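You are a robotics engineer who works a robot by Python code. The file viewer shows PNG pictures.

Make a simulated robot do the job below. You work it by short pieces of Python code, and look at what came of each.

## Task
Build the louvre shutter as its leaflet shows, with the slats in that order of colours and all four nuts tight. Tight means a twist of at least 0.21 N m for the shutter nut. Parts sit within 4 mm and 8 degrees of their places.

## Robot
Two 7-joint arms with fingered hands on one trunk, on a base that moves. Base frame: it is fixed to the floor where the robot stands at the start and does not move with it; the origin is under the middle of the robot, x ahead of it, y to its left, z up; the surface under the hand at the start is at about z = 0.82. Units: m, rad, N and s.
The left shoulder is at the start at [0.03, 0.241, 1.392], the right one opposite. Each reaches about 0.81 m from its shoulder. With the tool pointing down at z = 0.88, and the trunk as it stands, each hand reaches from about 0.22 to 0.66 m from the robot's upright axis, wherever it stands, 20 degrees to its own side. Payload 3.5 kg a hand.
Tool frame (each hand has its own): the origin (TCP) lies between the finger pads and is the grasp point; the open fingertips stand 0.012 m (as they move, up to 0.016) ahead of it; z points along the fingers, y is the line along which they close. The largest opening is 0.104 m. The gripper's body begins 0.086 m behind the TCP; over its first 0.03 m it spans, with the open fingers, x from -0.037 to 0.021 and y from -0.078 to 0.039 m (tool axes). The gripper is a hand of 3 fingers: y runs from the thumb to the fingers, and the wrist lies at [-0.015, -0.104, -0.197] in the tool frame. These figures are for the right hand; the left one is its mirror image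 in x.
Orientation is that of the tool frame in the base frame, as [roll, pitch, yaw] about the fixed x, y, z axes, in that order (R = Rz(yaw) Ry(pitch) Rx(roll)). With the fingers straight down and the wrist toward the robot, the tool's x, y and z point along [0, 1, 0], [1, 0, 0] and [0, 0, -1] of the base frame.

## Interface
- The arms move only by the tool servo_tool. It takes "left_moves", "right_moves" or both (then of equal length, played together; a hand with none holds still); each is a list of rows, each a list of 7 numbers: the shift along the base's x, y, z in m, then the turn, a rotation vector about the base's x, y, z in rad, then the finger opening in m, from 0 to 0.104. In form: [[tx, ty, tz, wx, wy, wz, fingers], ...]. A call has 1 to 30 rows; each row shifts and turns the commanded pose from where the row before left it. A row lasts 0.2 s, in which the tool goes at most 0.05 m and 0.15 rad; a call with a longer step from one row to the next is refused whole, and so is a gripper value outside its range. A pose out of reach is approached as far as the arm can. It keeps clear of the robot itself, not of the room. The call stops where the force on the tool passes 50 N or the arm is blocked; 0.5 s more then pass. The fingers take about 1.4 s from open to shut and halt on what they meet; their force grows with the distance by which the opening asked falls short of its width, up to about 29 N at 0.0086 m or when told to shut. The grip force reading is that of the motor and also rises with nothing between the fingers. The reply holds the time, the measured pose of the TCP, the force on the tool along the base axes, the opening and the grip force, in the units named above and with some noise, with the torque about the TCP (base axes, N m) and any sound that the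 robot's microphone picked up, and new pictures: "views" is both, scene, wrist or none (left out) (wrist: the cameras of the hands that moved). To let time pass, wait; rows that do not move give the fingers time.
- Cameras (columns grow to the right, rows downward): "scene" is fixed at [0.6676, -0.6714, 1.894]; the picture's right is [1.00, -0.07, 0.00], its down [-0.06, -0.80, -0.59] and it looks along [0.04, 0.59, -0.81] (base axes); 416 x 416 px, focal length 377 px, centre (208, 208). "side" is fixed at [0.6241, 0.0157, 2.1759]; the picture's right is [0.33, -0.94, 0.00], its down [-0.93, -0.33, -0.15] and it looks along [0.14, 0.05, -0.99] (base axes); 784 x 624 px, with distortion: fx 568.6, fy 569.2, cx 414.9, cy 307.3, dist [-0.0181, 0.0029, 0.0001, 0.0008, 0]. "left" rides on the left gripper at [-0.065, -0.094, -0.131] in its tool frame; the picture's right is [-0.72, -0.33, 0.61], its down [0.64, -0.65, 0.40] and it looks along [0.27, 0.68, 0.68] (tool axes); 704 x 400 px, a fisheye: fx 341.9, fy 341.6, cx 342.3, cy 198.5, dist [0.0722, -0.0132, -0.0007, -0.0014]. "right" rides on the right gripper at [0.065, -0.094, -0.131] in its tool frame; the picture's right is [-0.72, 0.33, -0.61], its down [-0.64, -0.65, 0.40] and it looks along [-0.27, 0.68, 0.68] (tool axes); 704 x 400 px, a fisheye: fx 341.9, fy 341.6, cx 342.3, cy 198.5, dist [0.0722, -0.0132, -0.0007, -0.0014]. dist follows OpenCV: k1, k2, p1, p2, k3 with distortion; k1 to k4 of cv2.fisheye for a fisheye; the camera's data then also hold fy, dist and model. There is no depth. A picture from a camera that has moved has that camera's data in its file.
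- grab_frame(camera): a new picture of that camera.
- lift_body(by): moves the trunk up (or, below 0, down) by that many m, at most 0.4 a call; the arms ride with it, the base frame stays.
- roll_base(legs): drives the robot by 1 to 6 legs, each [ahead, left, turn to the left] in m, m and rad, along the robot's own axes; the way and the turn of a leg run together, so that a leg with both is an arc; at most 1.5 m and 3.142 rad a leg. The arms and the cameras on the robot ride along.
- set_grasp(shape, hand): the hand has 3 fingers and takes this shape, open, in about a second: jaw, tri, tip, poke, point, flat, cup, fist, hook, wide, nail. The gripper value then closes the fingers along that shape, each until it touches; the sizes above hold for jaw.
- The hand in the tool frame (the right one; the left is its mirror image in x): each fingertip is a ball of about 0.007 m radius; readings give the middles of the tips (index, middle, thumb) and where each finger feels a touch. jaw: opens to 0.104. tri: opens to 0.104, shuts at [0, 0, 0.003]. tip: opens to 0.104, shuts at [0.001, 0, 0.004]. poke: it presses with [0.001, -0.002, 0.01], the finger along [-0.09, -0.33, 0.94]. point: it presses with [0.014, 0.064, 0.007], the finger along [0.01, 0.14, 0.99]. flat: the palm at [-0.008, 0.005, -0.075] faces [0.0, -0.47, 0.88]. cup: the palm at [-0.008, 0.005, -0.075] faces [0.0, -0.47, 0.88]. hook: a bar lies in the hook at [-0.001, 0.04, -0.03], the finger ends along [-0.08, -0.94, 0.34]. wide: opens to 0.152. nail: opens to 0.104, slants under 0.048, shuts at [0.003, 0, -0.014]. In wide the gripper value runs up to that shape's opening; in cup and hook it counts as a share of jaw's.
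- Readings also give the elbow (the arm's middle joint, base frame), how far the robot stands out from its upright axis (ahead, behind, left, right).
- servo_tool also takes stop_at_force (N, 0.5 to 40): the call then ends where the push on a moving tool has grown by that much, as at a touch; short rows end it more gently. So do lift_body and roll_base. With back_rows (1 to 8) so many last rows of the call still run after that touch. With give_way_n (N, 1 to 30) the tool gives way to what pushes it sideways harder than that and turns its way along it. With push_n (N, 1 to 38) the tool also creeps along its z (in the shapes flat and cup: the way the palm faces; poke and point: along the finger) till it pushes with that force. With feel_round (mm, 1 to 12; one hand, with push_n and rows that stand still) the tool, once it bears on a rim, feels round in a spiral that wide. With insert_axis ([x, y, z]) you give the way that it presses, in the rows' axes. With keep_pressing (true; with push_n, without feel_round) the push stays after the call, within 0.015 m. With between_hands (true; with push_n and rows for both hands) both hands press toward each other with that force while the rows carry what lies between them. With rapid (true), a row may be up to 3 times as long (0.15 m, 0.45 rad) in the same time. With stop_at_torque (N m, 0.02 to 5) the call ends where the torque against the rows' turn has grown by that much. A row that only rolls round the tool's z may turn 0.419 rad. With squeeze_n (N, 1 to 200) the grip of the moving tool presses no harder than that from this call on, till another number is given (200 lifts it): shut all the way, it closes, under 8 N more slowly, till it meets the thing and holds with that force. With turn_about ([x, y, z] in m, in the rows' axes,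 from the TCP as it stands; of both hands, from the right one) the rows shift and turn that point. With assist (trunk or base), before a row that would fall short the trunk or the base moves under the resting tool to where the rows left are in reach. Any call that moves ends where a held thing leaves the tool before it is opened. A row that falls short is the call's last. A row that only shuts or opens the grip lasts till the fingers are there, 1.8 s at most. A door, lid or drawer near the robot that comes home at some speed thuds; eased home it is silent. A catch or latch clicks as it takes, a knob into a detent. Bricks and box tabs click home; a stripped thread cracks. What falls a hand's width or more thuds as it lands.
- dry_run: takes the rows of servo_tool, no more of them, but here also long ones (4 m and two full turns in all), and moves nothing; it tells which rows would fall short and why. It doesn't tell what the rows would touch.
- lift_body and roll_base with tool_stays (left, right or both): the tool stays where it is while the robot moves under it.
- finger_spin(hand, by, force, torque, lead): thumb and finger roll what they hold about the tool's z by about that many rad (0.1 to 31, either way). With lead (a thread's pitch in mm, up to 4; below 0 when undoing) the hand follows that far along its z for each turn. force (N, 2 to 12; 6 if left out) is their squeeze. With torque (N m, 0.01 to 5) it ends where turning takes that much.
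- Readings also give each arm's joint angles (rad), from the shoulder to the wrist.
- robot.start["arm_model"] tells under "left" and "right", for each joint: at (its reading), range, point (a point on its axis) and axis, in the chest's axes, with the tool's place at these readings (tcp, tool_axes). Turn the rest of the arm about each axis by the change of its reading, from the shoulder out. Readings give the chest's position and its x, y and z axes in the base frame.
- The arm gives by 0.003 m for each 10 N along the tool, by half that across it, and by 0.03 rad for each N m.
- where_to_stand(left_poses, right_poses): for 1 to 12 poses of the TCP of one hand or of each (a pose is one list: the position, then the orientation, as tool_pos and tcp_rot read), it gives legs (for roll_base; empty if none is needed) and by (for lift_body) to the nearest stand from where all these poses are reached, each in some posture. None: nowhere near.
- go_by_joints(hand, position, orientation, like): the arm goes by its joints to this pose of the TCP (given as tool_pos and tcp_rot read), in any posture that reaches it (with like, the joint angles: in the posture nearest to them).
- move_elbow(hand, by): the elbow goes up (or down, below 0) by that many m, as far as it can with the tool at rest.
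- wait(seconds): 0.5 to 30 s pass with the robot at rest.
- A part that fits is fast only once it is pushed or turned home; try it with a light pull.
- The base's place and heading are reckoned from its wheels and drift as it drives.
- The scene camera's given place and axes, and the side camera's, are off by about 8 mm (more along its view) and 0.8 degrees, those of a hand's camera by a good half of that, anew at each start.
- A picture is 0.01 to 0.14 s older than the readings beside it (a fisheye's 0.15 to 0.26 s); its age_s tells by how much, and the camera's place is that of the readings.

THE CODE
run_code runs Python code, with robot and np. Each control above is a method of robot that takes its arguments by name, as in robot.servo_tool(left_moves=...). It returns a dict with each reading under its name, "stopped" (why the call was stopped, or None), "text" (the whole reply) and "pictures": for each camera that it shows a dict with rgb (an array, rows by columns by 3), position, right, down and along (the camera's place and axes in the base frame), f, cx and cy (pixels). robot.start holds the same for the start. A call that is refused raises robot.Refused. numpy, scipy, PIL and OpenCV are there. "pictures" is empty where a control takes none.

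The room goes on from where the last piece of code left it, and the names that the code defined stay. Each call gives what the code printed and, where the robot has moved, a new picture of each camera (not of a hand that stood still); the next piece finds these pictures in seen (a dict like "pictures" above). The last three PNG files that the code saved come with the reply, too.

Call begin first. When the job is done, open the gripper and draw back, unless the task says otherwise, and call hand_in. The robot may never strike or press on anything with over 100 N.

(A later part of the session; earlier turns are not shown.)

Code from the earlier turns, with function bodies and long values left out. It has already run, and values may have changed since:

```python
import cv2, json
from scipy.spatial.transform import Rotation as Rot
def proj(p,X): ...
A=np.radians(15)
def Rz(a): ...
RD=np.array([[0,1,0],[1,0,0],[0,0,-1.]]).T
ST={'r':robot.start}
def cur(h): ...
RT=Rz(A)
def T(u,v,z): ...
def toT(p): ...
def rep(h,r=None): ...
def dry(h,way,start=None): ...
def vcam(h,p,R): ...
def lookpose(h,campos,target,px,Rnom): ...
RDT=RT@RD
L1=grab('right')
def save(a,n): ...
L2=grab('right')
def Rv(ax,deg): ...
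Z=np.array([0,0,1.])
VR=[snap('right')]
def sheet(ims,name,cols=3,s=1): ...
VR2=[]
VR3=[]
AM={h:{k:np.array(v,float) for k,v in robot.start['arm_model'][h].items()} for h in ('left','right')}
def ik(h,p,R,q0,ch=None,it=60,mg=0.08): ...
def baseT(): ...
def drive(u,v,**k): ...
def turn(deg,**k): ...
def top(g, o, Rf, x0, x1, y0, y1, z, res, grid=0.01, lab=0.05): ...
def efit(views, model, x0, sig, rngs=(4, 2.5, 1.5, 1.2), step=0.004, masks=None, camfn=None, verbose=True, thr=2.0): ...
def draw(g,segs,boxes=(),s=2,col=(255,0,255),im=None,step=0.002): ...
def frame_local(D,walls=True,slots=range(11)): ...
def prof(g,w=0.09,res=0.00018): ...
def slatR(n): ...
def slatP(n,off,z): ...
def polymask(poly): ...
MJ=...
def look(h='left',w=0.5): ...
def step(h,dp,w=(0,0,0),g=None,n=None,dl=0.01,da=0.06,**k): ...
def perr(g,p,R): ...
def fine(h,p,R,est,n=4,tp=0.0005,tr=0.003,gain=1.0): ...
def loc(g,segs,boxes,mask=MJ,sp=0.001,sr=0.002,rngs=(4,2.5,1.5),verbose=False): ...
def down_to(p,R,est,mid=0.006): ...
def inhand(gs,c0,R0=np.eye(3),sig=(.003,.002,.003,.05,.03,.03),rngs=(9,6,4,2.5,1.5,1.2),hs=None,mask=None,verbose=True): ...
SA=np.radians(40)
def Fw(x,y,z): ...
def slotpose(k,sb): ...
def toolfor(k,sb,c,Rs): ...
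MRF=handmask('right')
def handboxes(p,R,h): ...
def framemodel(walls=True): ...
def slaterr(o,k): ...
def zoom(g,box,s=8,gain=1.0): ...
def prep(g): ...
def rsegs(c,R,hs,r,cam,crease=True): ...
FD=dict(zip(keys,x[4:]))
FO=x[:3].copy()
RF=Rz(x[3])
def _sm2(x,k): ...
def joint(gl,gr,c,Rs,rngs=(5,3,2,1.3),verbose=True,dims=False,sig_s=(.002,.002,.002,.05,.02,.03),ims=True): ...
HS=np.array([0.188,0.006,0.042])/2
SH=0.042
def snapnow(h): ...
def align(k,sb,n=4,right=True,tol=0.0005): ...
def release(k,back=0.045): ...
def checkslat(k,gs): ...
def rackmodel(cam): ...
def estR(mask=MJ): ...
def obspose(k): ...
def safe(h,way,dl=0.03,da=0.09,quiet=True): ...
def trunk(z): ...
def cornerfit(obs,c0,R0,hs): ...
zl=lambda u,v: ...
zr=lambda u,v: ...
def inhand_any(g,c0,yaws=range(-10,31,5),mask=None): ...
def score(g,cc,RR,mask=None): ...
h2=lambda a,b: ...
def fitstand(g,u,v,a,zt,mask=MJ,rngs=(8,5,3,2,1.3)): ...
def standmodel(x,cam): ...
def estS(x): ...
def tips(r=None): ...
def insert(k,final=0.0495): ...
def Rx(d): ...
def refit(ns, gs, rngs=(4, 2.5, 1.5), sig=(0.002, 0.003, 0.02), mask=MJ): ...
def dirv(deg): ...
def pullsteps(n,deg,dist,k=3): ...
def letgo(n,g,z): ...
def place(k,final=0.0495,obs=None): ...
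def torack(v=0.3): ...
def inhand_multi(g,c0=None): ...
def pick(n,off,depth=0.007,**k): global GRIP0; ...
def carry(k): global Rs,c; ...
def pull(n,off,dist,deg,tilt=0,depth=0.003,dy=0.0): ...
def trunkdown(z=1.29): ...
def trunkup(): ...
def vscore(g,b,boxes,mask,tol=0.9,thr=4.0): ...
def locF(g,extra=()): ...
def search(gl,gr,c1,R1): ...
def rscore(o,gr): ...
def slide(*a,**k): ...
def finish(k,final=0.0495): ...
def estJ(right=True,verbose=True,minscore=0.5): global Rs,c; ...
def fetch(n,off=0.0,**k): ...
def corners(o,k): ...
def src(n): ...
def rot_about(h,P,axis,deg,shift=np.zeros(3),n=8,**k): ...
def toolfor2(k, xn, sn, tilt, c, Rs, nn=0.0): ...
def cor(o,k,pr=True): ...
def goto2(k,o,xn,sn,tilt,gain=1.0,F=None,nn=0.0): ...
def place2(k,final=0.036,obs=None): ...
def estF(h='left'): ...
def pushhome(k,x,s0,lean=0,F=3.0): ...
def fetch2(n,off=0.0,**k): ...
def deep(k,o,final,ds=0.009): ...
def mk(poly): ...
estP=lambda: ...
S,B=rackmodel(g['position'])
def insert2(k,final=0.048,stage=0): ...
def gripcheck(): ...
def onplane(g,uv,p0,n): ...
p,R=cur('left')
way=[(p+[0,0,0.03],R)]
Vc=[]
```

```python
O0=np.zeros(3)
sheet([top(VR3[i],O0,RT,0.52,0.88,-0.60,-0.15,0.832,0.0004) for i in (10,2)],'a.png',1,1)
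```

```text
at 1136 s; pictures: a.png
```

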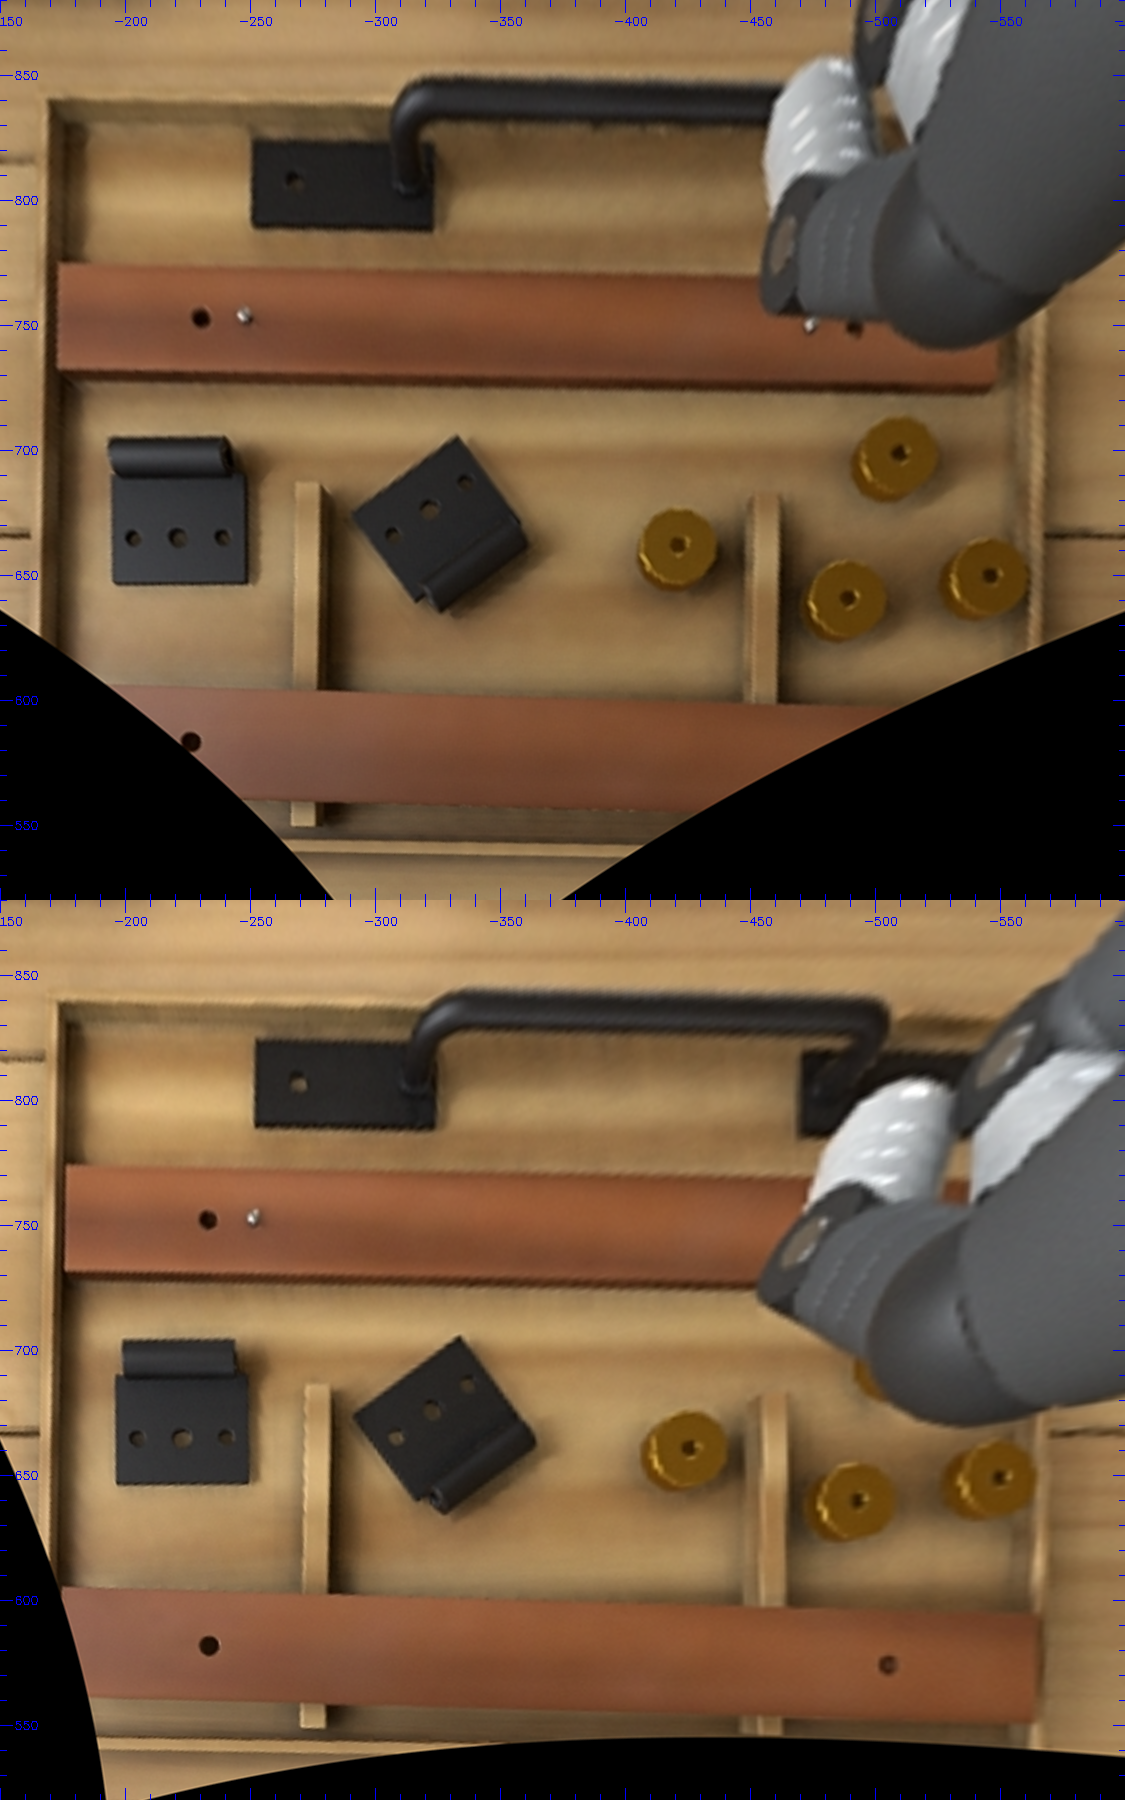

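```python
I3=np.eye(3)
def circ(c,r,n=10,R=I3,a0=0,a1=2*np.pi):
    a=np.linspace(a0,a1,n+1);rr=r/np.cos((a1-a0)/n/2);P=np.array(c)+np.c_[rr*np.cos(a),rr*np.sin(a),0*a]@R.T
    return [(P[i],P[i+1]) for i in range(n)]
def cyl(a,b,r,cam):
    a=np.array(a,float);b=np.array(b,float);d=(b-a)/np.linalg.norm(b-a);v=cam-a;v=v-d*(v@d);L=np.linalg.norm(v);v=v/L;s=np.cross(d,v)
    k=min(r/L,0.99);return [(a+o,b+o) for o in (r*(k*v+np.sqrt(1-k*k)*s),r*(k*v-np.sqrt(1-k*k)*s))]
def cbox(c,hs): return (np.array(c,float),I3,np.array(hs,float))
def m_strip(cam,D):
    L,W,Tk,hy,hr=D[:5];b=cbox((0,0,Tk/2),(W/2,L/2,Tk/2))
    S=rsegs(*b,0.0006,cam)+circ((0,hy,Tk),hr)+circ((0,-hy,Tk),hr)
    return S,[(b[0],I3,b[2]-0.0002)]
def m_handle(cam,D):
    yo,yi,W,Tk,hy,hr,zb,rb,yp=D[:9];S=[];B=[]
    for s in(-1,1):
        b=cbox((0,s*(yo+yi)/2,Tk/2),(W/2,(yo-yi)/2,Tk/2));S+=rsegs(*b,0.0004,cam)+circ((0,s*hy,Tk),hr);B.append((b[0],I3,b[2]-0.0002))
        S+=cyl((0,s*yp,Tk+0.006),(0,s*yp,zb-0.016),rb,cam);B.append(cbox((0,s*yp,zb/2),(rb*0.72,rb*0.72,zb/2)))
    S+=cyl((0,-yp+0.018,zb),(0,yp-0.018,zb),rb,cam);B.append(cbox((0,0,zb),(rb*0.72,yp,rb*0.72)))
    return S,B
RY=np.array([[1.,0,0],[0,0,-1],[0,1,0]])
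def m_hinge(cam,D):
    x0,x1,W,Tk,hr,sy,sr,kx,kz,kr,kl=D[:11]
    b=cbox(((x0+x1)/2,0,Tk/2),((x1-x0)/2,W/2,Tk/2));S=rsegs(*b,0.0004,cam)+circ((0,0,Tk),hr)+circ((0,sy,Tk),sr,8)+circ((0,-sy,Tk),sr,8)
    S+=cyl((kx,-kl/2,kz),(kx,kl/2,kz),kr,cam)+circ((kx,kl/2,kz),kr,10,RY)+circ((kx,-kl/2,kz),kr,10,RY)
    R45=Rv([0,1,0],45)
    return S,[(b[0],I3,b[2]-0.0002),cbox((kx,0,kz),(kr*0.8,kl/2,kr*0.8)),(np.array([kx,0,kz]),R45,np.array([kr*0.8,kl/2,kr*0.8]))]
def m_nut(cam,D):
    r,H,hr=D[:3];a=np.arctan2(cam[1],cam[0])
    S=circ((0,0,H),r,20)+circ((0,0,H),hr,8)+circ((0,0,0),r,8,I3,a-1.3,a+1.3)+cyl((0,0,0),(0,0,H),r,cam)
    return S,[(np.array([0,0,H/2]),Rz(t),np.array([r*0.72,r*0.72,H/2])) for t in (0,0.52,1.05)]
def world(mf,D,p,R,cam):
    S,B=mf((cam-p)@R,D);return np.array(S)@R.T+p,[(p+R@c_,R@R_,h_) for c_,R_,h_ in B]
MOD=dict(S1=m_strip,S2=m_strip,HA=m_handle,H1=m_hinge,H2=m_hinge,N1=m_nut,N2=m_nut,N3=m_nut,N4=m_nut)
DIM=dict(S1=np.array([0.372,0.042,0.008,0.130,0.0038]),S2=np.array([0.372,0.042,0.008,0.130,0.0038]),HA=np.array([0.147,0.073,0.034,0.003,0.130,0.0037,0.038,0.0065,0.083]))
DIM['H1']=np.array([-0.018,0.028,0.053,0.003,0.0038,0.018,0.003,0.029,0.008,0.007,0.045]);DIM['H2']=DIM['H1'].copy()
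for n in ('N1','N2','N3','N4'): DIM[n]=np.array([0.014,0.014,0.003])
PP0=dict(S1=[0.751,-0.361,0.8255,-0.018],S2=[0.579,-0.359,0.838,-0.028],HA=[0.806,-0.396,0.8255,-0.018],H1=[0.666,-0.221,0.8255,0.0],H2=[0.677,-0.321,0.8255,np.radians(-142)],
 N1=[0.659,-0.420,0.8255,0],N2=[0.638,-0.486,0.8255,0],N3=[0.695,-0.506,0.8255,0],N4=[0.647,-0.541,0.8255,0])
def ppose(x): return T(x[0],x[1],x[2]),Rz(A+x[3])
def fitdims(n,views,sd_=0.001,rngs=(6,4,2.5,1.5,1.2),sp=(.002,.002,.002,.02)):
    m=lambda x,k:world(MOD[n],x[4:],*ppose(x),views[k]['position'])
    x,sd=efit(views,m,np.r_[PP0[n],DIM[n]],list(sp)+[sd_]*len(DIM[n]),rngs=rngs,step=0.004,masks=[MRF]*len(views))
    print(n,(x[:3]*1000).round(1),np.degrees(x[3]).round(2),'dims',(x[4:]*1000).round(2),'sd',(sd[4:]*1000).round(2));PP0[n]=list(x[:4]);DIM[n]=x[4:]
import time;t0=time.time()
for n in ('S1','S2','HA','H1','H2','N1','N2','N3','N4'): fitdims(n,VR3)
print(time.time()-t0)
def drawall(g,P,s=2):
    S=[];B=[]
    for n in P: a,b=world(MOD[n],DIM[n],*ppose(P[n]),g['position']);S+=list(a);B+=b
    return draw(g,S,B,s=s,step=0.002)
save(drawall(VR3[10],PP0,4)[:,:1700],'a.png')
```

```text
efit n 2731 med px 0.48 inl 0.60
S1 [ 746.6 -359.5  831.3] -0.75 dims [372.29  41.54   7.33 126.5    3.3 ] sd [0.17 0.04 0.06 0.11 0.07]
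efit n 3542 med px 0.35 inl 0.72
S2 [ 577.8 -362.2  845.7] -1.62 dims [376.01  42.53  -0.07 129.85   3.26] sd [0.11 0.02 0.07 0.08 0.05]
efit n 1975 med px 0.46 inl 0.62
HA [ 803.4 -396.6  833.5] -0.85 dims [145.64  72.33  35.82   0.25 127.95   1.86  33.27   5.16  80.96] sd [0.06 0.05 0.07 0.06 0.12 0.08 0.07 0.03 0.13]
efit n 1245 med px 0.46 inl 0.61
H1 [ 664.6 -222.4  832.5] 0.05 dims [-18.28  25.39  54.39   0.76   3.51  17.66   2.57  29.11   7.04   7.09  43.27] sd [0.07 0.13 0.07 0.1  0.07 0.08 0.06 0.12 0.17 0.05 0.14]
efit n 1313 med px 0.57 inl 0.52
H2 [ 675.5 -321.7  834.6] -143.11 dims [-17.28  27.11  54.28  -0.11   2.15  17.8    2.23  31.33   5.29   5.82  43.61] sd [0.09 0.13 0.06 0.12 0.07 0.08 0.06 0.12 0.2  0.04 0.12]
efit n 412 med px 0.51 inl 0.56
N1 [ 657.8 -419.3  831.3] 0.0 dims [14.16 11.16  2.42] sd [0.04 0.23 0.07]
efit n 364 med px 0.47 inl 0.61
N2 [ 637.6 -484.4  833.4] 0.0 dims [14.68  8.4   2.67] sd [0.04 0.23 0.07]
efit n 278 med px 0.51 inl 0.57
N3 [ 693.7 -503.9  832.8] -0.0 dims [14.45  9.85  2.28] sd [0.05 0.24 0.11]
efit n 338 med px 0.45 inl 0.62
N4 [ 646.4 -539.9  831.8] -0.0 dims [14.41 10.08  2.51] sd [0.05 0.2  0.08]
21.8078510761261
at 1136 s; pictures: a.png
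```

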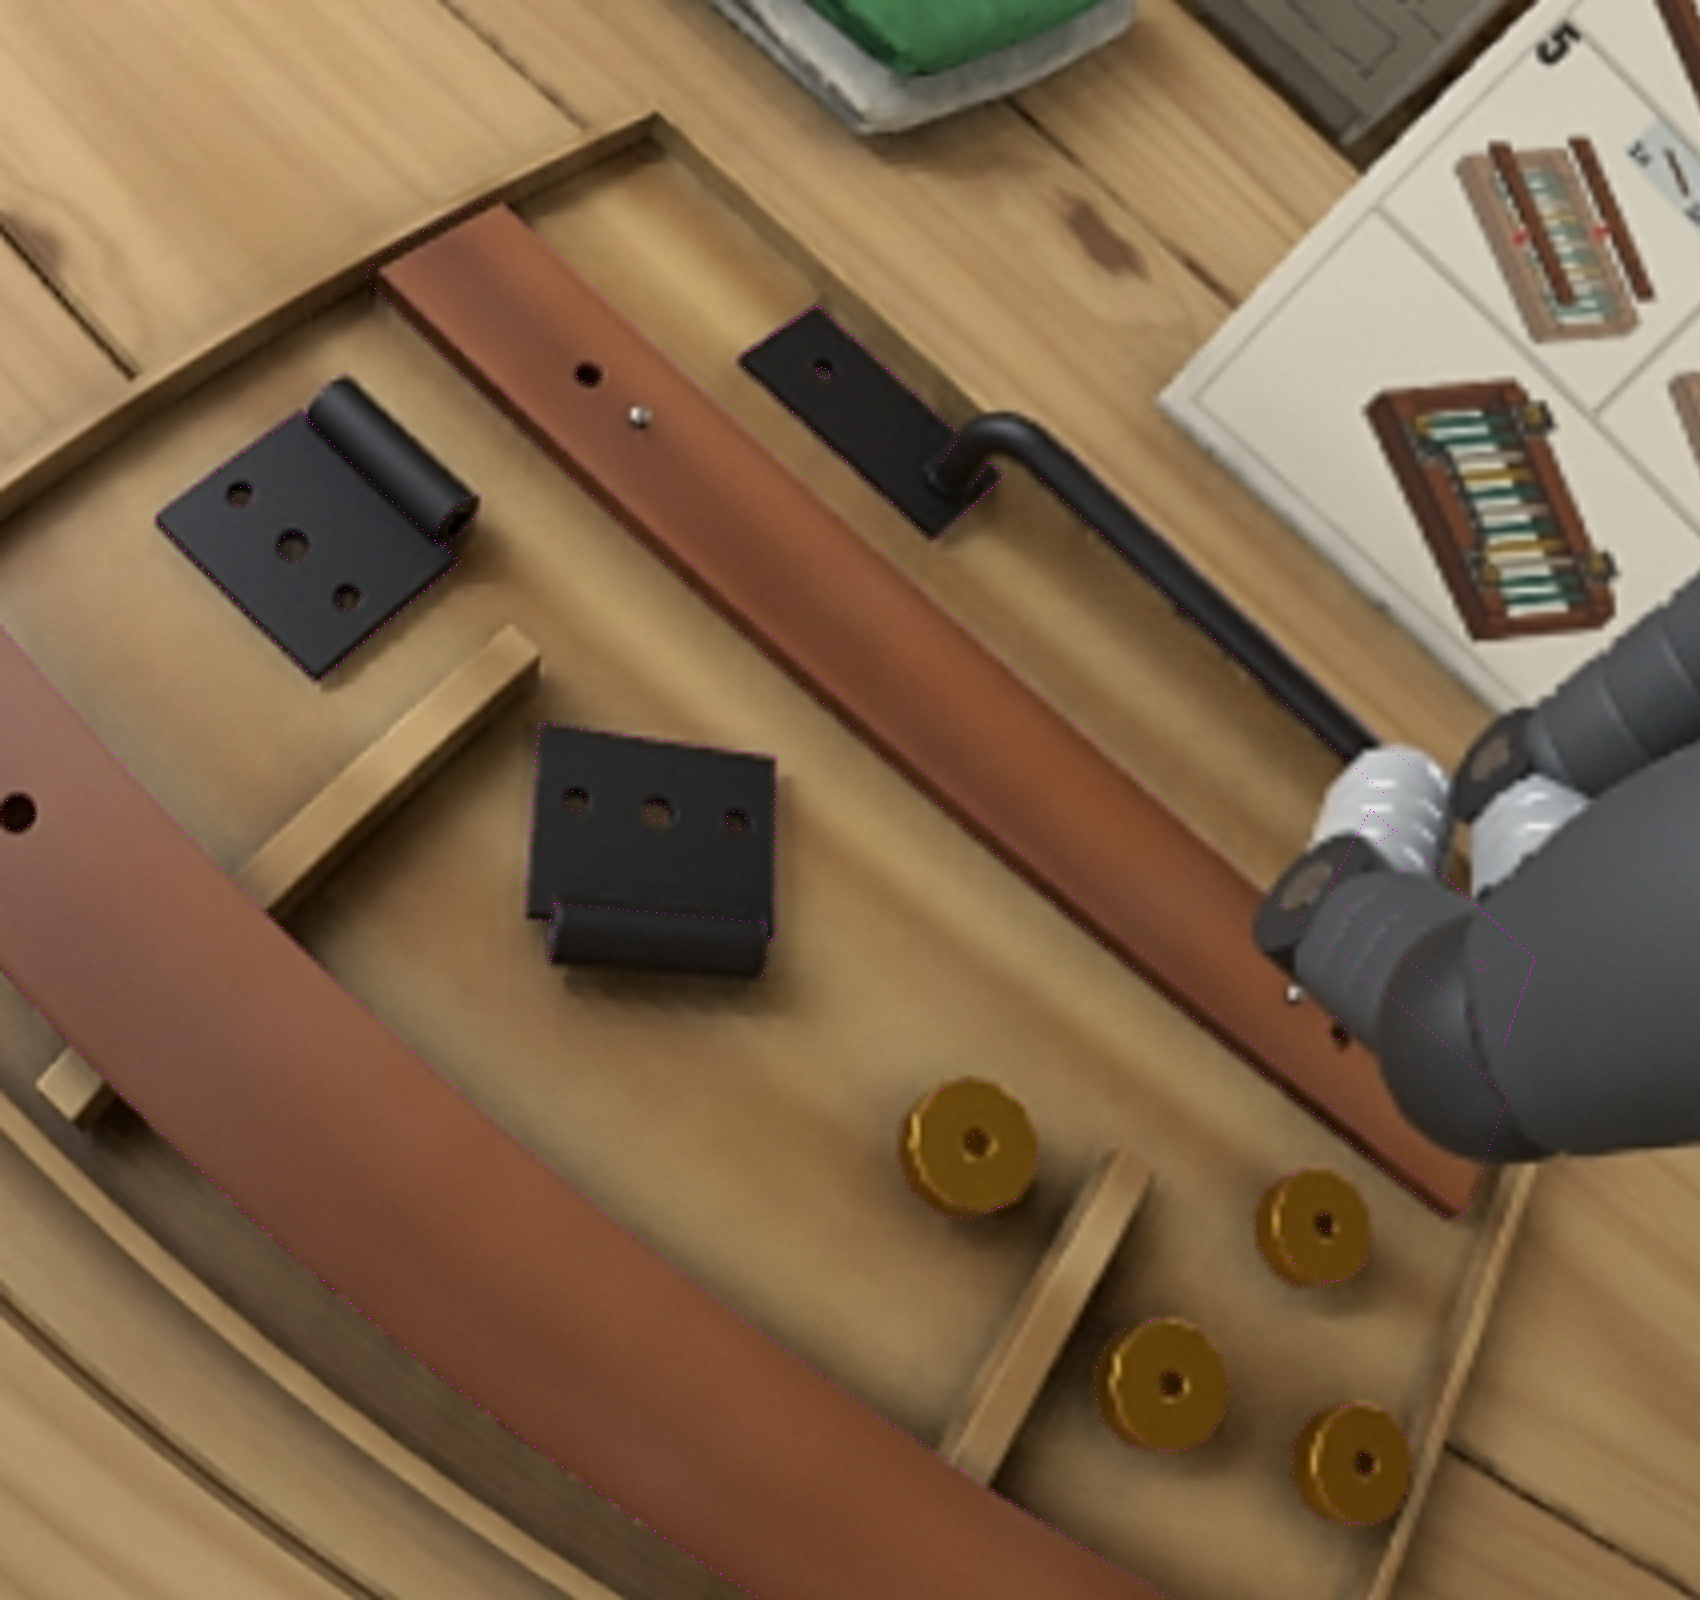

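```python
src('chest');print(AM['right']['range'],AM['left']['range'],ST['r']['right_joint angles'],robot.start['right_joint angles'],robot.start['left_joint angles'])
RFT=RF@RD   # tool down, fingers toward far side of the frame
print(RD)
def chs(u,v,hd,z): 
    R=Rz(A+np.radians(hd));return (T(u,v,z)+R[:,0]*0.009,R)
def marg(h,q): return np.minimum(q-AM[h]['range'][:,0],AM[h]['range'][:,1]-q).min()
TG=[('S1p',T(0.748,-0.36,0.83),RDT),('S1p+',T(0.748,-0.36,0.95),RDT),('S1',Fw(0.104,0,0.005),RFT),('S1+',Fw(0.104,0,0.08),RFT),('S2p',T(0.578,-0.36,0.84),RDT),('S2',Fw(-0.104,0,0.005),RFT),
 ('HAp',T(0.804,-0.397,0.865),RDT),('HL',Fw(0.13,0.13,0.02),RFT),('HR',Fw(0.13,-0.13,0.02),RFT),('H1p',T(0.69,-0.222,0.835),RDT),('N4p',T(0.646,-0.54,0.835),Rv(Z,-30)@RDT),('NL',Fw(-0.104,0.13,0.02),Rv(Z,45)@RFT)]
qs=[np.array(robot.start['right_joint angles']),np.array(ST['r']['right_joint angles'])]
for u,v,hd,z in ((0.18,0.10,0,1.3),(0.18,0.10,10,1.3),(0.18,0.15,10,1.3),(0.18,0.15,0,1.3),(0.18,0.12,20,1.3),(0.18,0.12,20,1.38),(0.18,0.2,20,1.3)):
    ch=chs(u,v,hd,z);out=[]
    for n,p,R in TG:
        b=min((ik('right',p,R,q,ch) for q in qs),key=lambda r:r[1]);out.append('%s:%s'%(n,('%.2f/e%.1f'%(marg('right',b[0]),b[0][3])) if b[1]<0.001 else 'X%.3f'%b[1]))
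    print(u,v,hd,z,' '.join(out))
```

```text
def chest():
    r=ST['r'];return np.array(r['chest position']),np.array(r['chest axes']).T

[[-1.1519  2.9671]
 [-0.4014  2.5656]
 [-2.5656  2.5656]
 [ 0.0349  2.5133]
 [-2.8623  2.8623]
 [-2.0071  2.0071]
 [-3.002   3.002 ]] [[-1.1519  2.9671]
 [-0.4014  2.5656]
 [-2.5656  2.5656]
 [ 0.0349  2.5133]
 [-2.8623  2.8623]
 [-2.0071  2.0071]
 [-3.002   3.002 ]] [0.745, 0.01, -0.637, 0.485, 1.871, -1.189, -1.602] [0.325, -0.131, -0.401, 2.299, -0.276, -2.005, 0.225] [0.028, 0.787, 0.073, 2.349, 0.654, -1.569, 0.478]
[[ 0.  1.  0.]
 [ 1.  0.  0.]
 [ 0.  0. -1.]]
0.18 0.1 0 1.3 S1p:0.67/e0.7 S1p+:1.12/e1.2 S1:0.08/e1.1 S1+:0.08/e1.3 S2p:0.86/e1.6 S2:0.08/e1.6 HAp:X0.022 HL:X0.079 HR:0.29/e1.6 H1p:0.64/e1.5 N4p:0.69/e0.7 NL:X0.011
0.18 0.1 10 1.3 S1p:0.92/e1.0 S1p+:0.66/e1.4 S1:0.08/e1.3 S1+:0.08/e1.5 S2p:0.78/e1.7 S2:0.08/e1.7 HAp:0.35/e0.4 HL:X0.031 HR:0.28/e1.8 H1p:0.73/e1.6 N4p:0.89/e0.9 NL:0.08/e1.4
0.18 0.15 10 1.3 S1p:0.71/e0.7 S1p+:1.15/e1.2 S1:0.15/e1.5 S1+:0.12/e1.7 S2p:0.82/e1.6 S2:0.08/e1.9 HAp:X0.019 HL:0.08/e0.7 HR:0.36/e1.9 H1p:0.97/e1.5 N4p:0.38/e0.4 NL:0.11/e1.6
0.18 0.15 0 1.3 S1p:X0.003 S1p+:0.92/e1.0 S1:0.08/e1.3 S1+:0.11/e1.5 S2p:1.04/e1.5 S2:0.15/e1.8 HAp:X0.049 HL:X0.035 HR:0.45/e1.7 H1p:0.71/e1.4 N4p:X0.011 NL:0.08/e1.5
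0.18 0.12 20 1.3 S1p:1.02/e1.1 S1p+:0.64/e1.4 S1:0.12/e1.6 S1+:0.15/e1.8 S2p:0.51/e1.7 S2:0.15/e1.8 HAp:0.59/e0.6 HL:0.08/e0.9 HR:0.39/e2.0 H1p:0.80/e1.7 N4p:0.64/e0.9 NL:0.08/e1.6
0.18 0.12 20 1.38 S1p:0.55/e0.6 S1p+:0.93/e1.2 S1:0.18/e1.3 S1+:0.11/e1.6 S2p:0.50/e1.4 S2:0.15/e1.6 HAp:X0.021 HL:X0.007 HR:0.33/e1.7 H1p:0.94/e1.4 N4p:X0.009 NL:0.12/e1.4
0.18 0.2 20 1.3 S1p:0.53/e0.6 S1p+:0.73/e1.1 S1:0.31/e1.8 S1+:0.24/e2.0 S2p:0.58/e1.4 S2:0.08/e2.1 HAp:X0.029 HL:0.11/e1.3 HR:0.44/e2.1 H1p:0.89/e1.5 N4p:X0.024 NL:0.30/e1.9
at 1136 s; pictures: none, as the robot has not moved
```

```python
for u,v,hd,z in ((0.18,0.15,25,1.3),(0.18,0.18,25,1.3),(0.18,0.16,30,1.3),(0.18,0.2,35,1.3),(0.18,0.16,30,1.34)):
    ch=chs(u,v,hd,z);out=[]
    for n,p,R in TG:
        b=min((ik('right',p,R,q,ch) for q in qs),key=lambda r:r[1]);out.append('%s:%s'%(n,('%.2f/e%.1f'%(marg('right',b[0]),b[0][3])) if b[1]<0.001 else 'X%.3f'%b[1]))
    print(u,v,hd,z,' '.join(out))
def body(x,y,z):
    b=ST['r']['robot x, y, heading'];return np.r_[b[:2],0]+Rz(b[2])@np.array([x,y,z])
def bodyR(): return Rz(ST['r']['robot x, y, heading'][2])@RD
p,R=cur('right');wR=[(p+[0,0,0.12],R),(body(0.42,-0.22,1.06),bodyR()@Rx(-10))]
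p,R=cur('left');wL=[(p+[0,0,0.12],R),(body(0.42,0.30,1.06),bodyR()@Rx(-10))]
print(dry('right',wR));print(dry('left',wL));rep('left');rep('right');print(toT(wR[1][0]),toT(wL[1][0]))
```

```text
0.18 0.15 25 1.3 S1p:0.96/e1.0 S1p+:0.12/e1.4 S1:0.25/e1.8 S1+:0.23/e1.9 S2p:0.37/e1.6 S2:0.08/e2.0 HAp:0.35/e0.4 HL:0.08/e1.2 HR:0.43/e2.1 H1p:0.81/e1.7 N4p:0.55/e0.6 NL:0.19/e1.8
0.18 0.18 25 1.3 S1p:0.77/e0.8 S1p+:0.68/e1.2 S1:0.31/e1.9 S1+:0.21/e2.0 S2p:0.21/e1.5 S2:0.30/e2.1 HAp:X0.014 HL:0.12/e1.3 HR:0.39/e2.1 H1p:0.80/e1.6 N4p:X0.011 NL:0.27/e1.9
0.18 0.16 30 1.3 S1p:0.55/e1.0 S1p+:0.65/e1.3 S1:0.30/e1.9 S1+:0.19/e2.1 S2p:0.24/e1.5 S2:0.08/e2.1 HAp:0.23/e0.3 HL:0.14/e1.4 HR:0.35/e2.2 H1p:0.67/e1.7 N4p:0.24/e0.3 NL:0.26/e1.9
0.18 0.2 35 1.3 S1p:0.63/e0.7 S1p+:0.19/e1.1 S1:0.41/e2.1 S1+:0.17/e2.2 S2p:0.18/e1.3 S2:0.29/e2.2 HAp:X0.021 HL:0.28/e1.6 HR:0.26/e2.3 H1p:0.18/e1.6 N4p:X0.032 NL:0.35/e2.1
0.18 0.16 30 1.34 S1p:0.70/e0.7 S1p+:0.82/e1.2 S1:0.19/e1.8 S1+:0.37/e2.0 S2p:0.22/e1.4 S2:0.28/e1.9 HAp:X0.014 HL:0.15/e1.2 HR:0.47/e2.0 H1p:0.66/e1.6 N4p:X0.017 NL:0.18/e1.8
every row is in reach
right fingertips at the last pose, as now bent (base frame): [[0.275, -0.172, 1.116], [0.264, -0.183, 1.115], [0.307, -0.182, 1.083]]
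every row is in reach
left fingertips at the last pose, as now bent (base frame): [[0.639, 0.185, 1.058], [0.651, 0.197, 1.058], [0.622, 0.209, 1.054]]
left T [0.6591 0.3554 0.9341] rpy [-2.795 -0.071  0.55 ] F [ 0.4  0.7 -0.3] w 0.0118 ff 0.0 q [-0.229, 1.787, -1.061, 2.068, -0.211, -0.302, 1.583]
right T [ 0.4589 -0.1437  0.9438] rpy [ 2.522 -0.317  2.318] F [ 1.1 -0.2  0.2] w 0.0002 ff 0.0 q [0.745, 0.01, -0.637, 0.485, 1.871, -1.189, -1.602]
[ 0.2257 -0.2534  1.06  ] [0.6624 0.0289 1.06  ]
at 1136 s; pictures: scene, side
```

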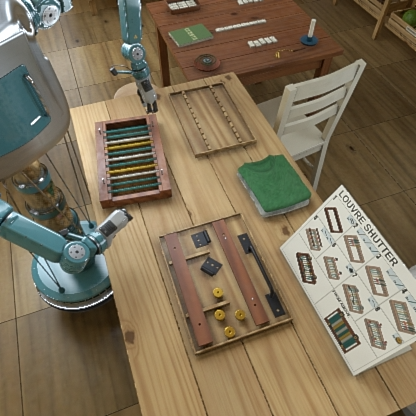

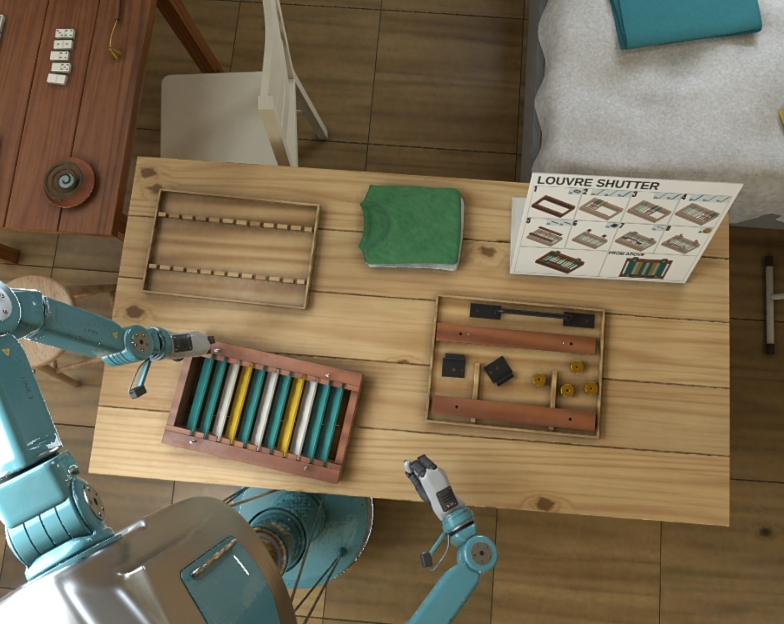

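```python
FO0,RF0=FO.copy(),RF.copy()
safe('right',wR);safe('left',wL)
turn(22);print(ST['r']['stands out'])
drive(0.178,0.165);print(ST['r']['stands out']);rep('left');rep('right')
```

```text
base [ 0.1825  0.2171 21.5547]
[0.467, 0.24, 0.57, 0.483]
base [ 0.176   0.1694 21.7266]
[0.467, 0.24, 0.571, 0.483]
left T [0.4557 0.6048 1.0573] rpy [2.97  0.005 2.209] F [-0.4 -0.2  0.1] w 0.0118 ff 0.1 q [-1.086, 2.119, 0.365, 2.243, 0.07, -0.853, 2.035]
right T [0.6484 0.1187 1.059 ] rpy [2.964 0.    2.21 ] F [ 0.3  0.1 -0.5] w 0.0002 ff 0.1 q [0.152, 0.641, -0.457, 2.286, 0.127, -1.386, 0.737]
at 1150 s; pictures: scene, right, left, side
```

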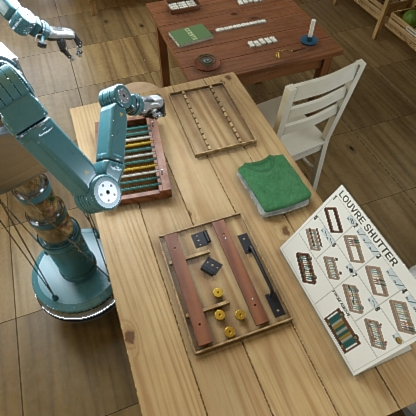

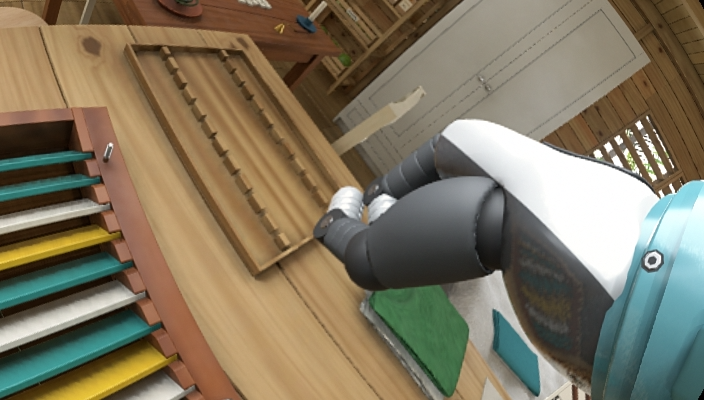

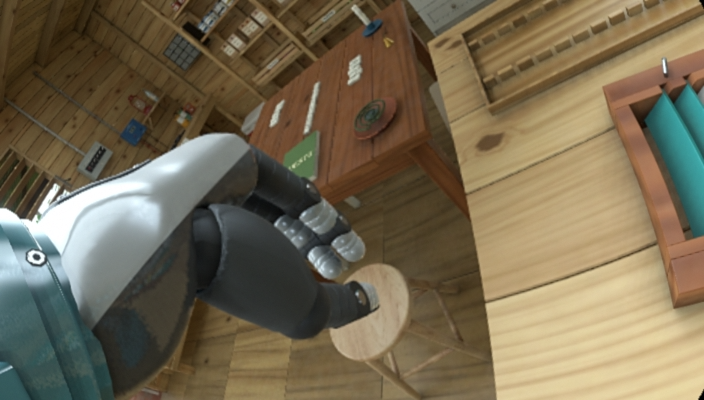

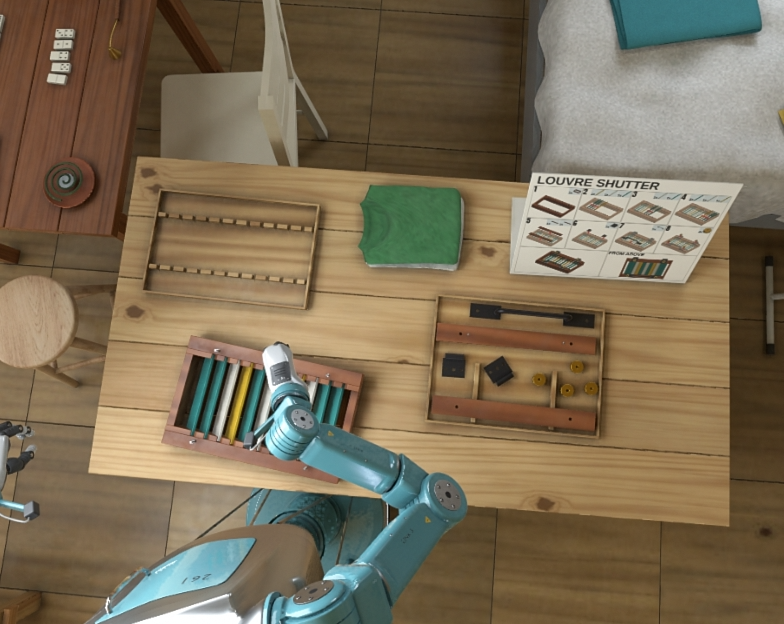

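```python
trunk(1.31);print(ST['r']['chest axes'],ST['r']['stands out'],ST['r']['right_elbow'])
RFT=RF@RD
Vf=[]
for P,R in ((Fw(0.09,-0.10,0.10),RFT),(Fw(0.04,0.0,0.09),Rv(Z,10)@RFT),(Fw(0.0,-0.2,0.10),Rv(Z,10)@RFT),(Fw(0.10,-0.22,0.09),RFT)):
    safe('right',[(P,R)]);Vf.append(look('right'));rep('right')
S,B=framemodel()
sheet([draw(g,S,B) for g in Vf],'a.png',2,0.6)
```

```text
chest [0.1459, 0.2192, 1.3104]
[[0.8005, 0.5964, -0.059], [-0.5974, 0.8019, 0.0002], [0.0474, 0.0351, 0.9983]] [0.466, 0.24, 0.587, 0.439] [0.4071, -0.0499, 1.0362]
right T [0.6182 0.0938 0.9644] rpy [-3.14   0.001  1.683] F [0.2 0.7 0. ] w 0.0002 ff 0.0 q [0.086, 0.243, -0.342, 2.304, -0.272, -1.826, 0.798]
right T [0.583  0.2014 0.9575] rpy [ 3.138 -0.001  1.851] F [-0.1  0.3 -0.4] w 0.0002 ff 0.1 q [0.171, 0.07, -0.609, 2.159, -0.419, -1.803, 0.803]
Traceback (most recent call last):
  File "code124", line 5, in <module>
    safe('right',[(P,R)]);Vf.append(look('right'));rep('right')
    ~~~~^^^^^^^^^^^^^^^^^
  File "code46", line 11, in safe
    if 'every row' not in t: raise RuntimeError(t)
                             ^^^^^^^^^^^^^^^^^^^^^
RuntimeError: right hand would fall short: row 3, 4 (row 3: joint 4 at its end (1 is at the shoulder); short by 0.038 m and 0.0 rad; the last pose is in reach with the trunk moved by 0.1 m; with assist the robot looks for a place from which the rows are in reach)
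right fingertips at the last pose, as now bent (base frame): [[0.486, 0.144, 1.023], [0.489, 0.129, 1.022], [0.505, 0.164, 0.985]]
at 1155 s; pictures: scene, right, left, side
```

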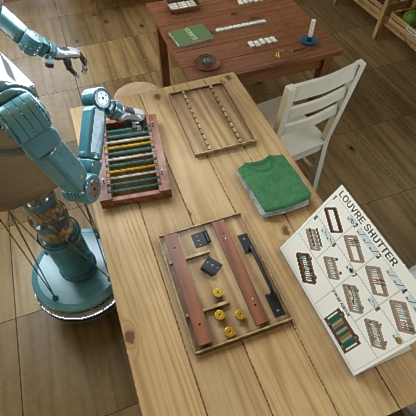

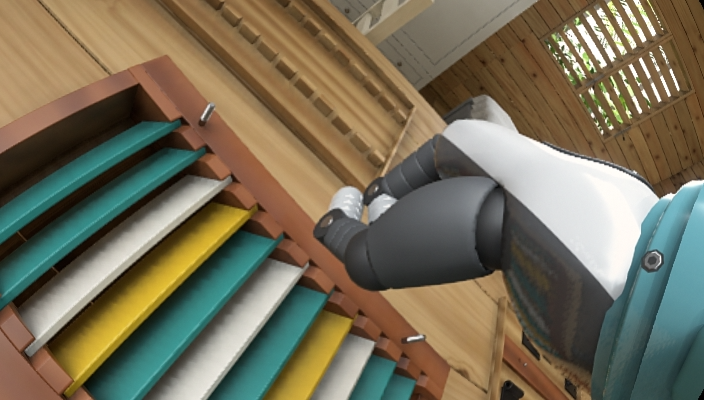

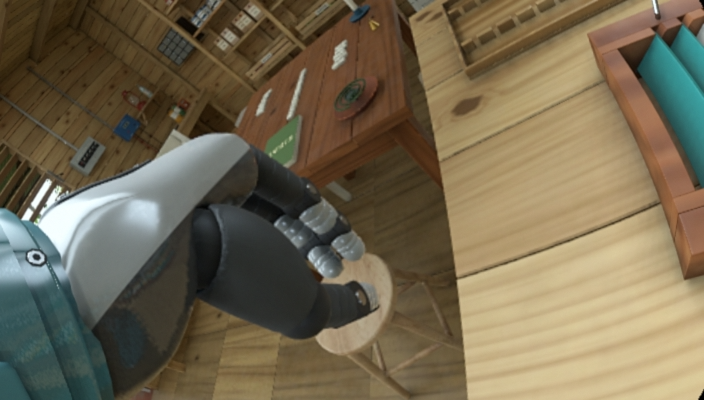

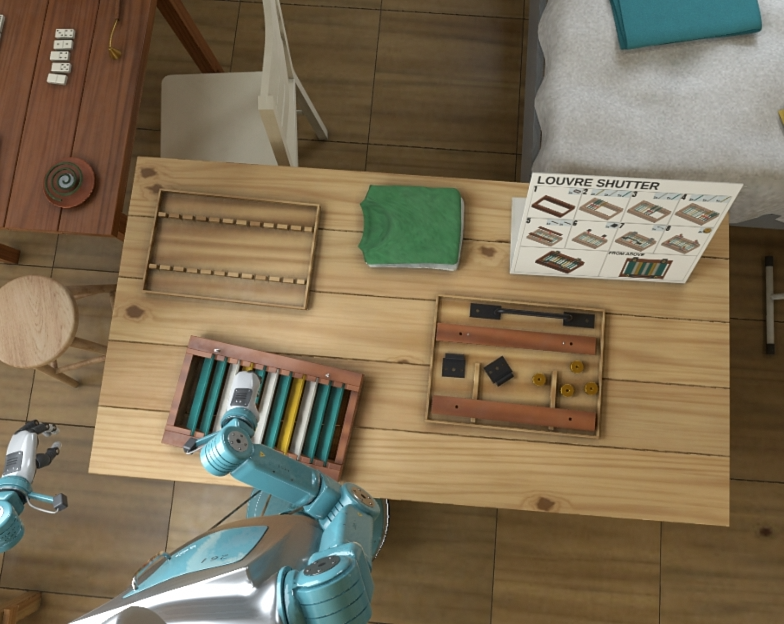

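```python
safe('right',[(Fw(0.13,-0.2,0.08),RFT)]);Vf.append(look('right'))
def framemodel2(o=None,R=None,cam=None,slats=True):
    o=FO if o is None else o;R=RF if R is None else R
    S,B=frame_local(FD,False);S=list(S);B=[(c_,I3,h_) for c_,h_ in B]
    for s in(-1,1): S+=[((s*FD['hw'],-FD['hl'],0),(s*FD['hw'],-FD['hl'],-0.04)),((s*FD['hw'],FD['hl'],0),(s*FD['hw'],FD['hl'],-0.04))]
    d=np.array([0,np.sin(SA),-np.cos(SA)]);Rk=np.c_[[1,0,0],np.cross(d,[1,0,0]),d]
    for k in range(11):
        p=np.array([0,0.138-FD['pitch']*k,0])+d*(0.0473-SH/2);B.append((p,Rk,HS))
    return np.array(S,float)@R.T+o,[(o+R@c_,R@R_,h_) for c_,R_,h_ in B]
def relocF(gs,masks,rngs=(16,10,6,4,2.5,1.5),model=framemodel2,commit=True):
    global FO,RF,RFT
    nv=len(gs)
    def cf(x,k): d=x[4+6*k:10+6*k];return dict(vcam(gs[k]['hand'],gs[k]['p']+d[:3],Rot.from_rotvec(d[3:]).as_matrix()@gs[k]['R']),rgb=gs[k]['rgb'],f32b=prep(gs[k]))
    m=lambda x,k:model(FO+x[:3],Rz(x[3])@RF,gs[k]['position'])
    x,sd=efit(gs,m,np.zeros(4+6*nv),[.006,.006,.001,.012]+([.0007]*3+[.002]*3)*nv,rngs=rngs,masks=masks,camfn=cf)
    print((x[:3]*1000).round(2),np.degrees(x[3]).round(3),(x[4:].reshape(-1,6)*1000).round(1));ims=[draw(cf(x,k),*m(x,k)) for k in range(nv)]
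    if commit: FO=FO+x[:3];RF=Rz(x[3])@RF;RFT=RF@RD
    return ims
ims=relocF(Vf,[MRF]*3,commit=False);sheet(ims,'a.png',1,0.7)
```

```text
efit n 630 med px 0.13 inl 0.88
[-0.84  2.07  1.03] 0.278 [[-0.3  0.4  0.7  1.2  2.   0.5]
 [ 0.3  0.1 -0.1  1.4  1.6  0.1]
 [-0.1 -0.4 -1.1  0.9 -0.1 -0.2]]
at 1158 s; pictures: scene, right, side, a.png
```

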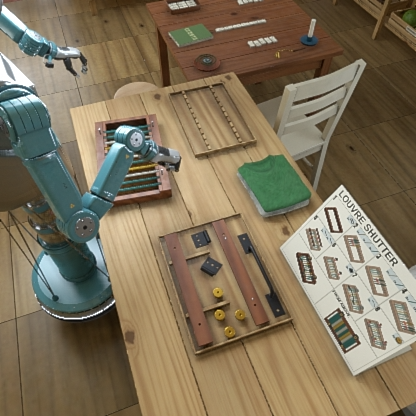

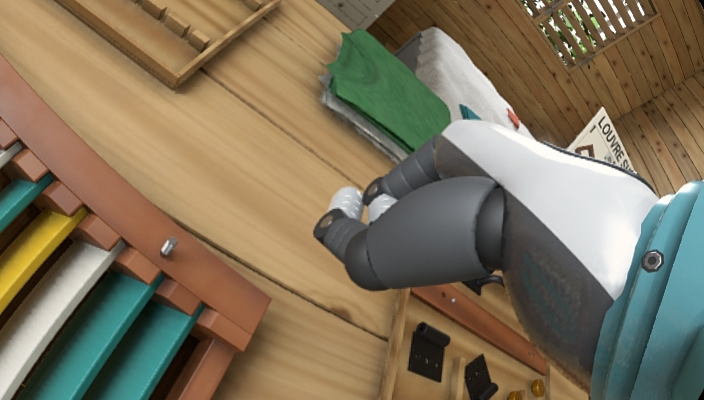

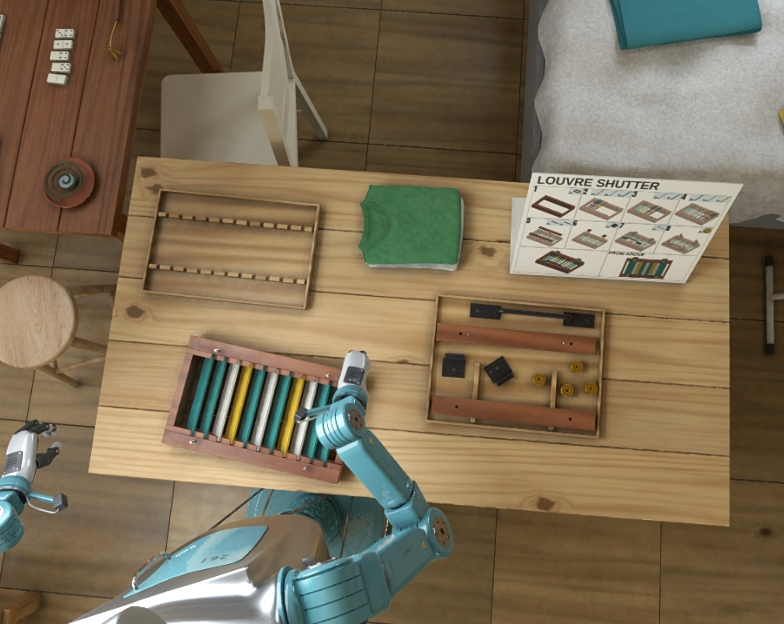

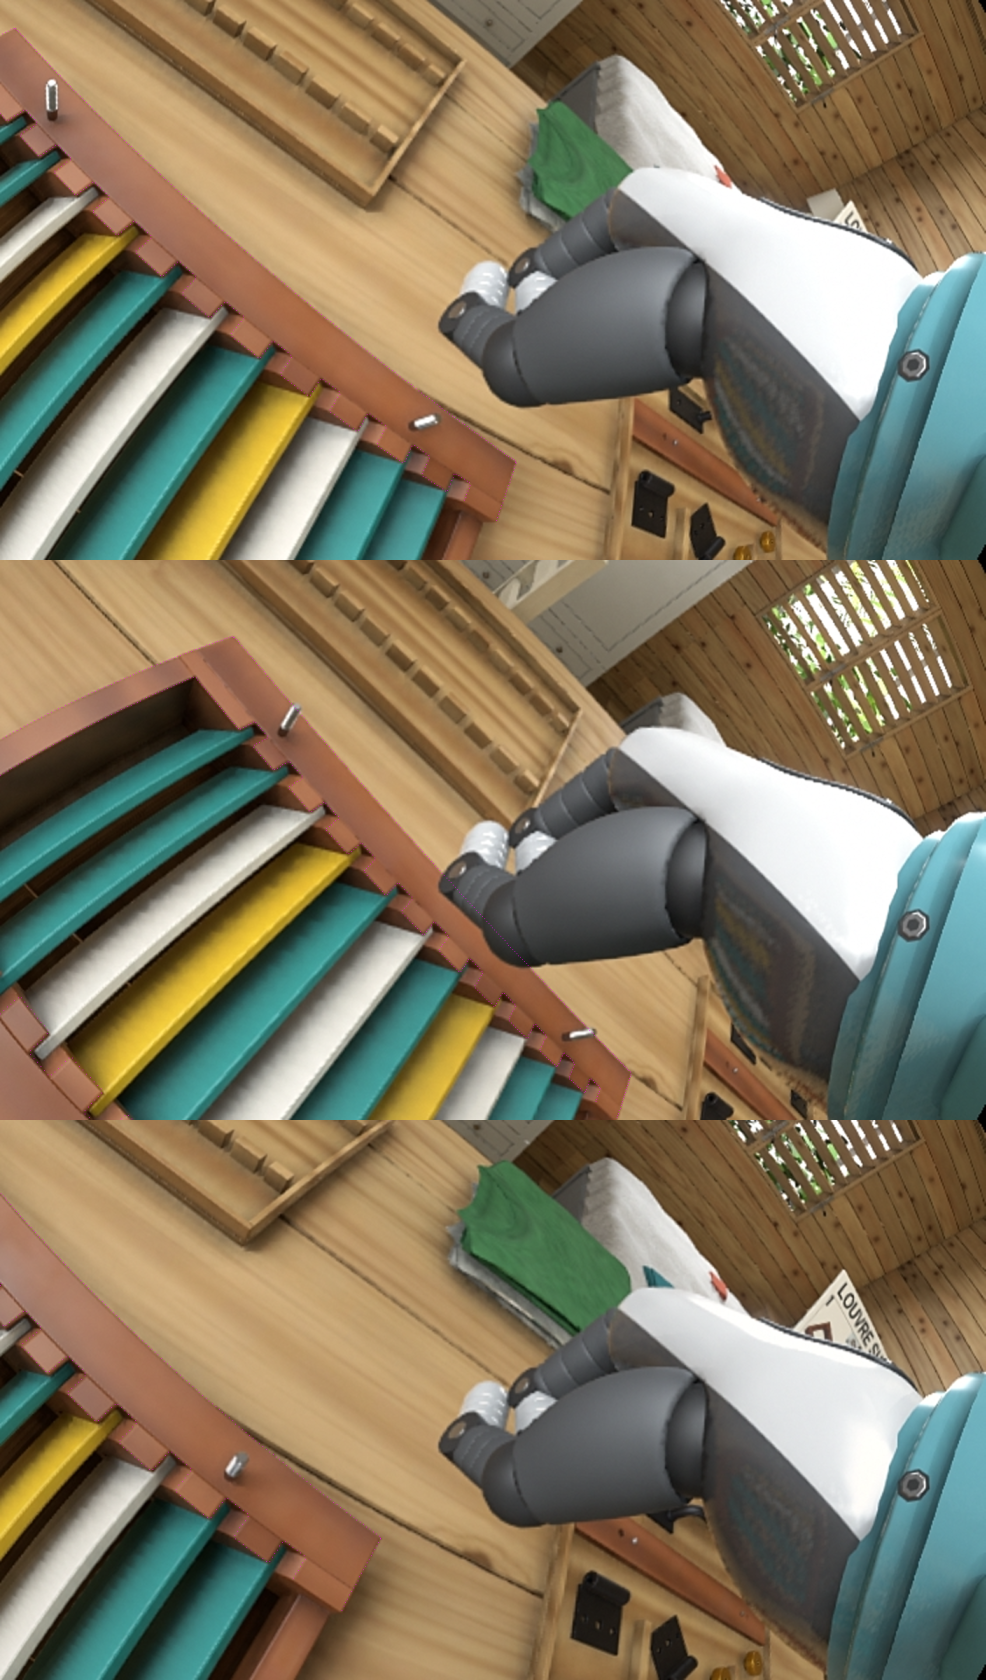

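```python
relocF(Vf,[MRF]*3)
Vf=[loc(g,*framemodel2(),mask=MRF) for g in Vf]
def tolocal(g,o,R): return dict(g,position=(g['position']-o)@R,right=g['right']@R,down=g['down']@R,along=g['along']@R)
VS=[tolocal(g,FO0,RF0) for g in Vc]+[tolocal(g,FO,RF) for g in Vf];MS=[MJ]*3+[MRF]*3
STUD=np.array([[0.104,0.130],[0.104,-0.130],[-0.104,0.130],[-0.104,-0.130]])
def m_studs(cam,xy,r,h,z0=0.001):
    S=[]
    for p in xy: S+=cyl((p[0],p[1],z0),(p[0],p[1],h-0.002),r,cam)
    return S
m=lambda x,k:(np.array(m_studs(VS[k]['position'],x[:8].reshape(4,2),x[8],0.025)),[])
x,sd=efit(VS,m,np.r_[STUD.ravel(),0.003],[.001]*8+[.0003],rngs=(2.5,2,1.5,1.2),step=0.0015,masks=MS);print((x*1000).round(2),(sd*1000).round(2))
ims=[]
for j,p in enumerate(STUD):
    for k,g in enumerate(VS):
        uv=proj(g,np.array([[p[0],p[1],0.012]]))[0]
        if 25<uv[0]<679 and 25<uv[1]<375 and MS[k][int(uv[1]),int(uv[0])]:
            S=np.array(m_studs(g['position'],[p],0.003,0.027,0)+circ((p[0],p[1],0.025),0.003,12)+circ((p[0],p[1],0.0),0.003,12));im=draw(g,S,s=6,step=0.0007);u,v=(uv*6).astype(int)
            im=im[v-140:v+140,u-140:u+140].copy();cv2.putText(im,'%d v%d'%(j,k),(5,20),0,0.7,(255,255,0),2);ims.append(im)
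sheet(ims,'a.png',5)
```

```text
efit n 630 med px 0.13 inl 0.88
[-0.84  2.07  1.03] 0.278 [[-0.3  0.4  0.7  1.2  2.   0.5]
 [ 0.3  0.1 -0.1  1.4  1.6  0.1]
 [-0.1 -0.4 -1.1  0.9 -0.1 -0.2]]
efit n 262 med px 0.18 inl 0.79
[ 103.44  129.85  103.13 -130.38 -103.88  130.89 -103.53 -130.08    2.46] [0.08 0.05 0.08 0.06 0.87 0.31 0.82 0.46 0.02]
at 1158 s; pictures: a.png
```

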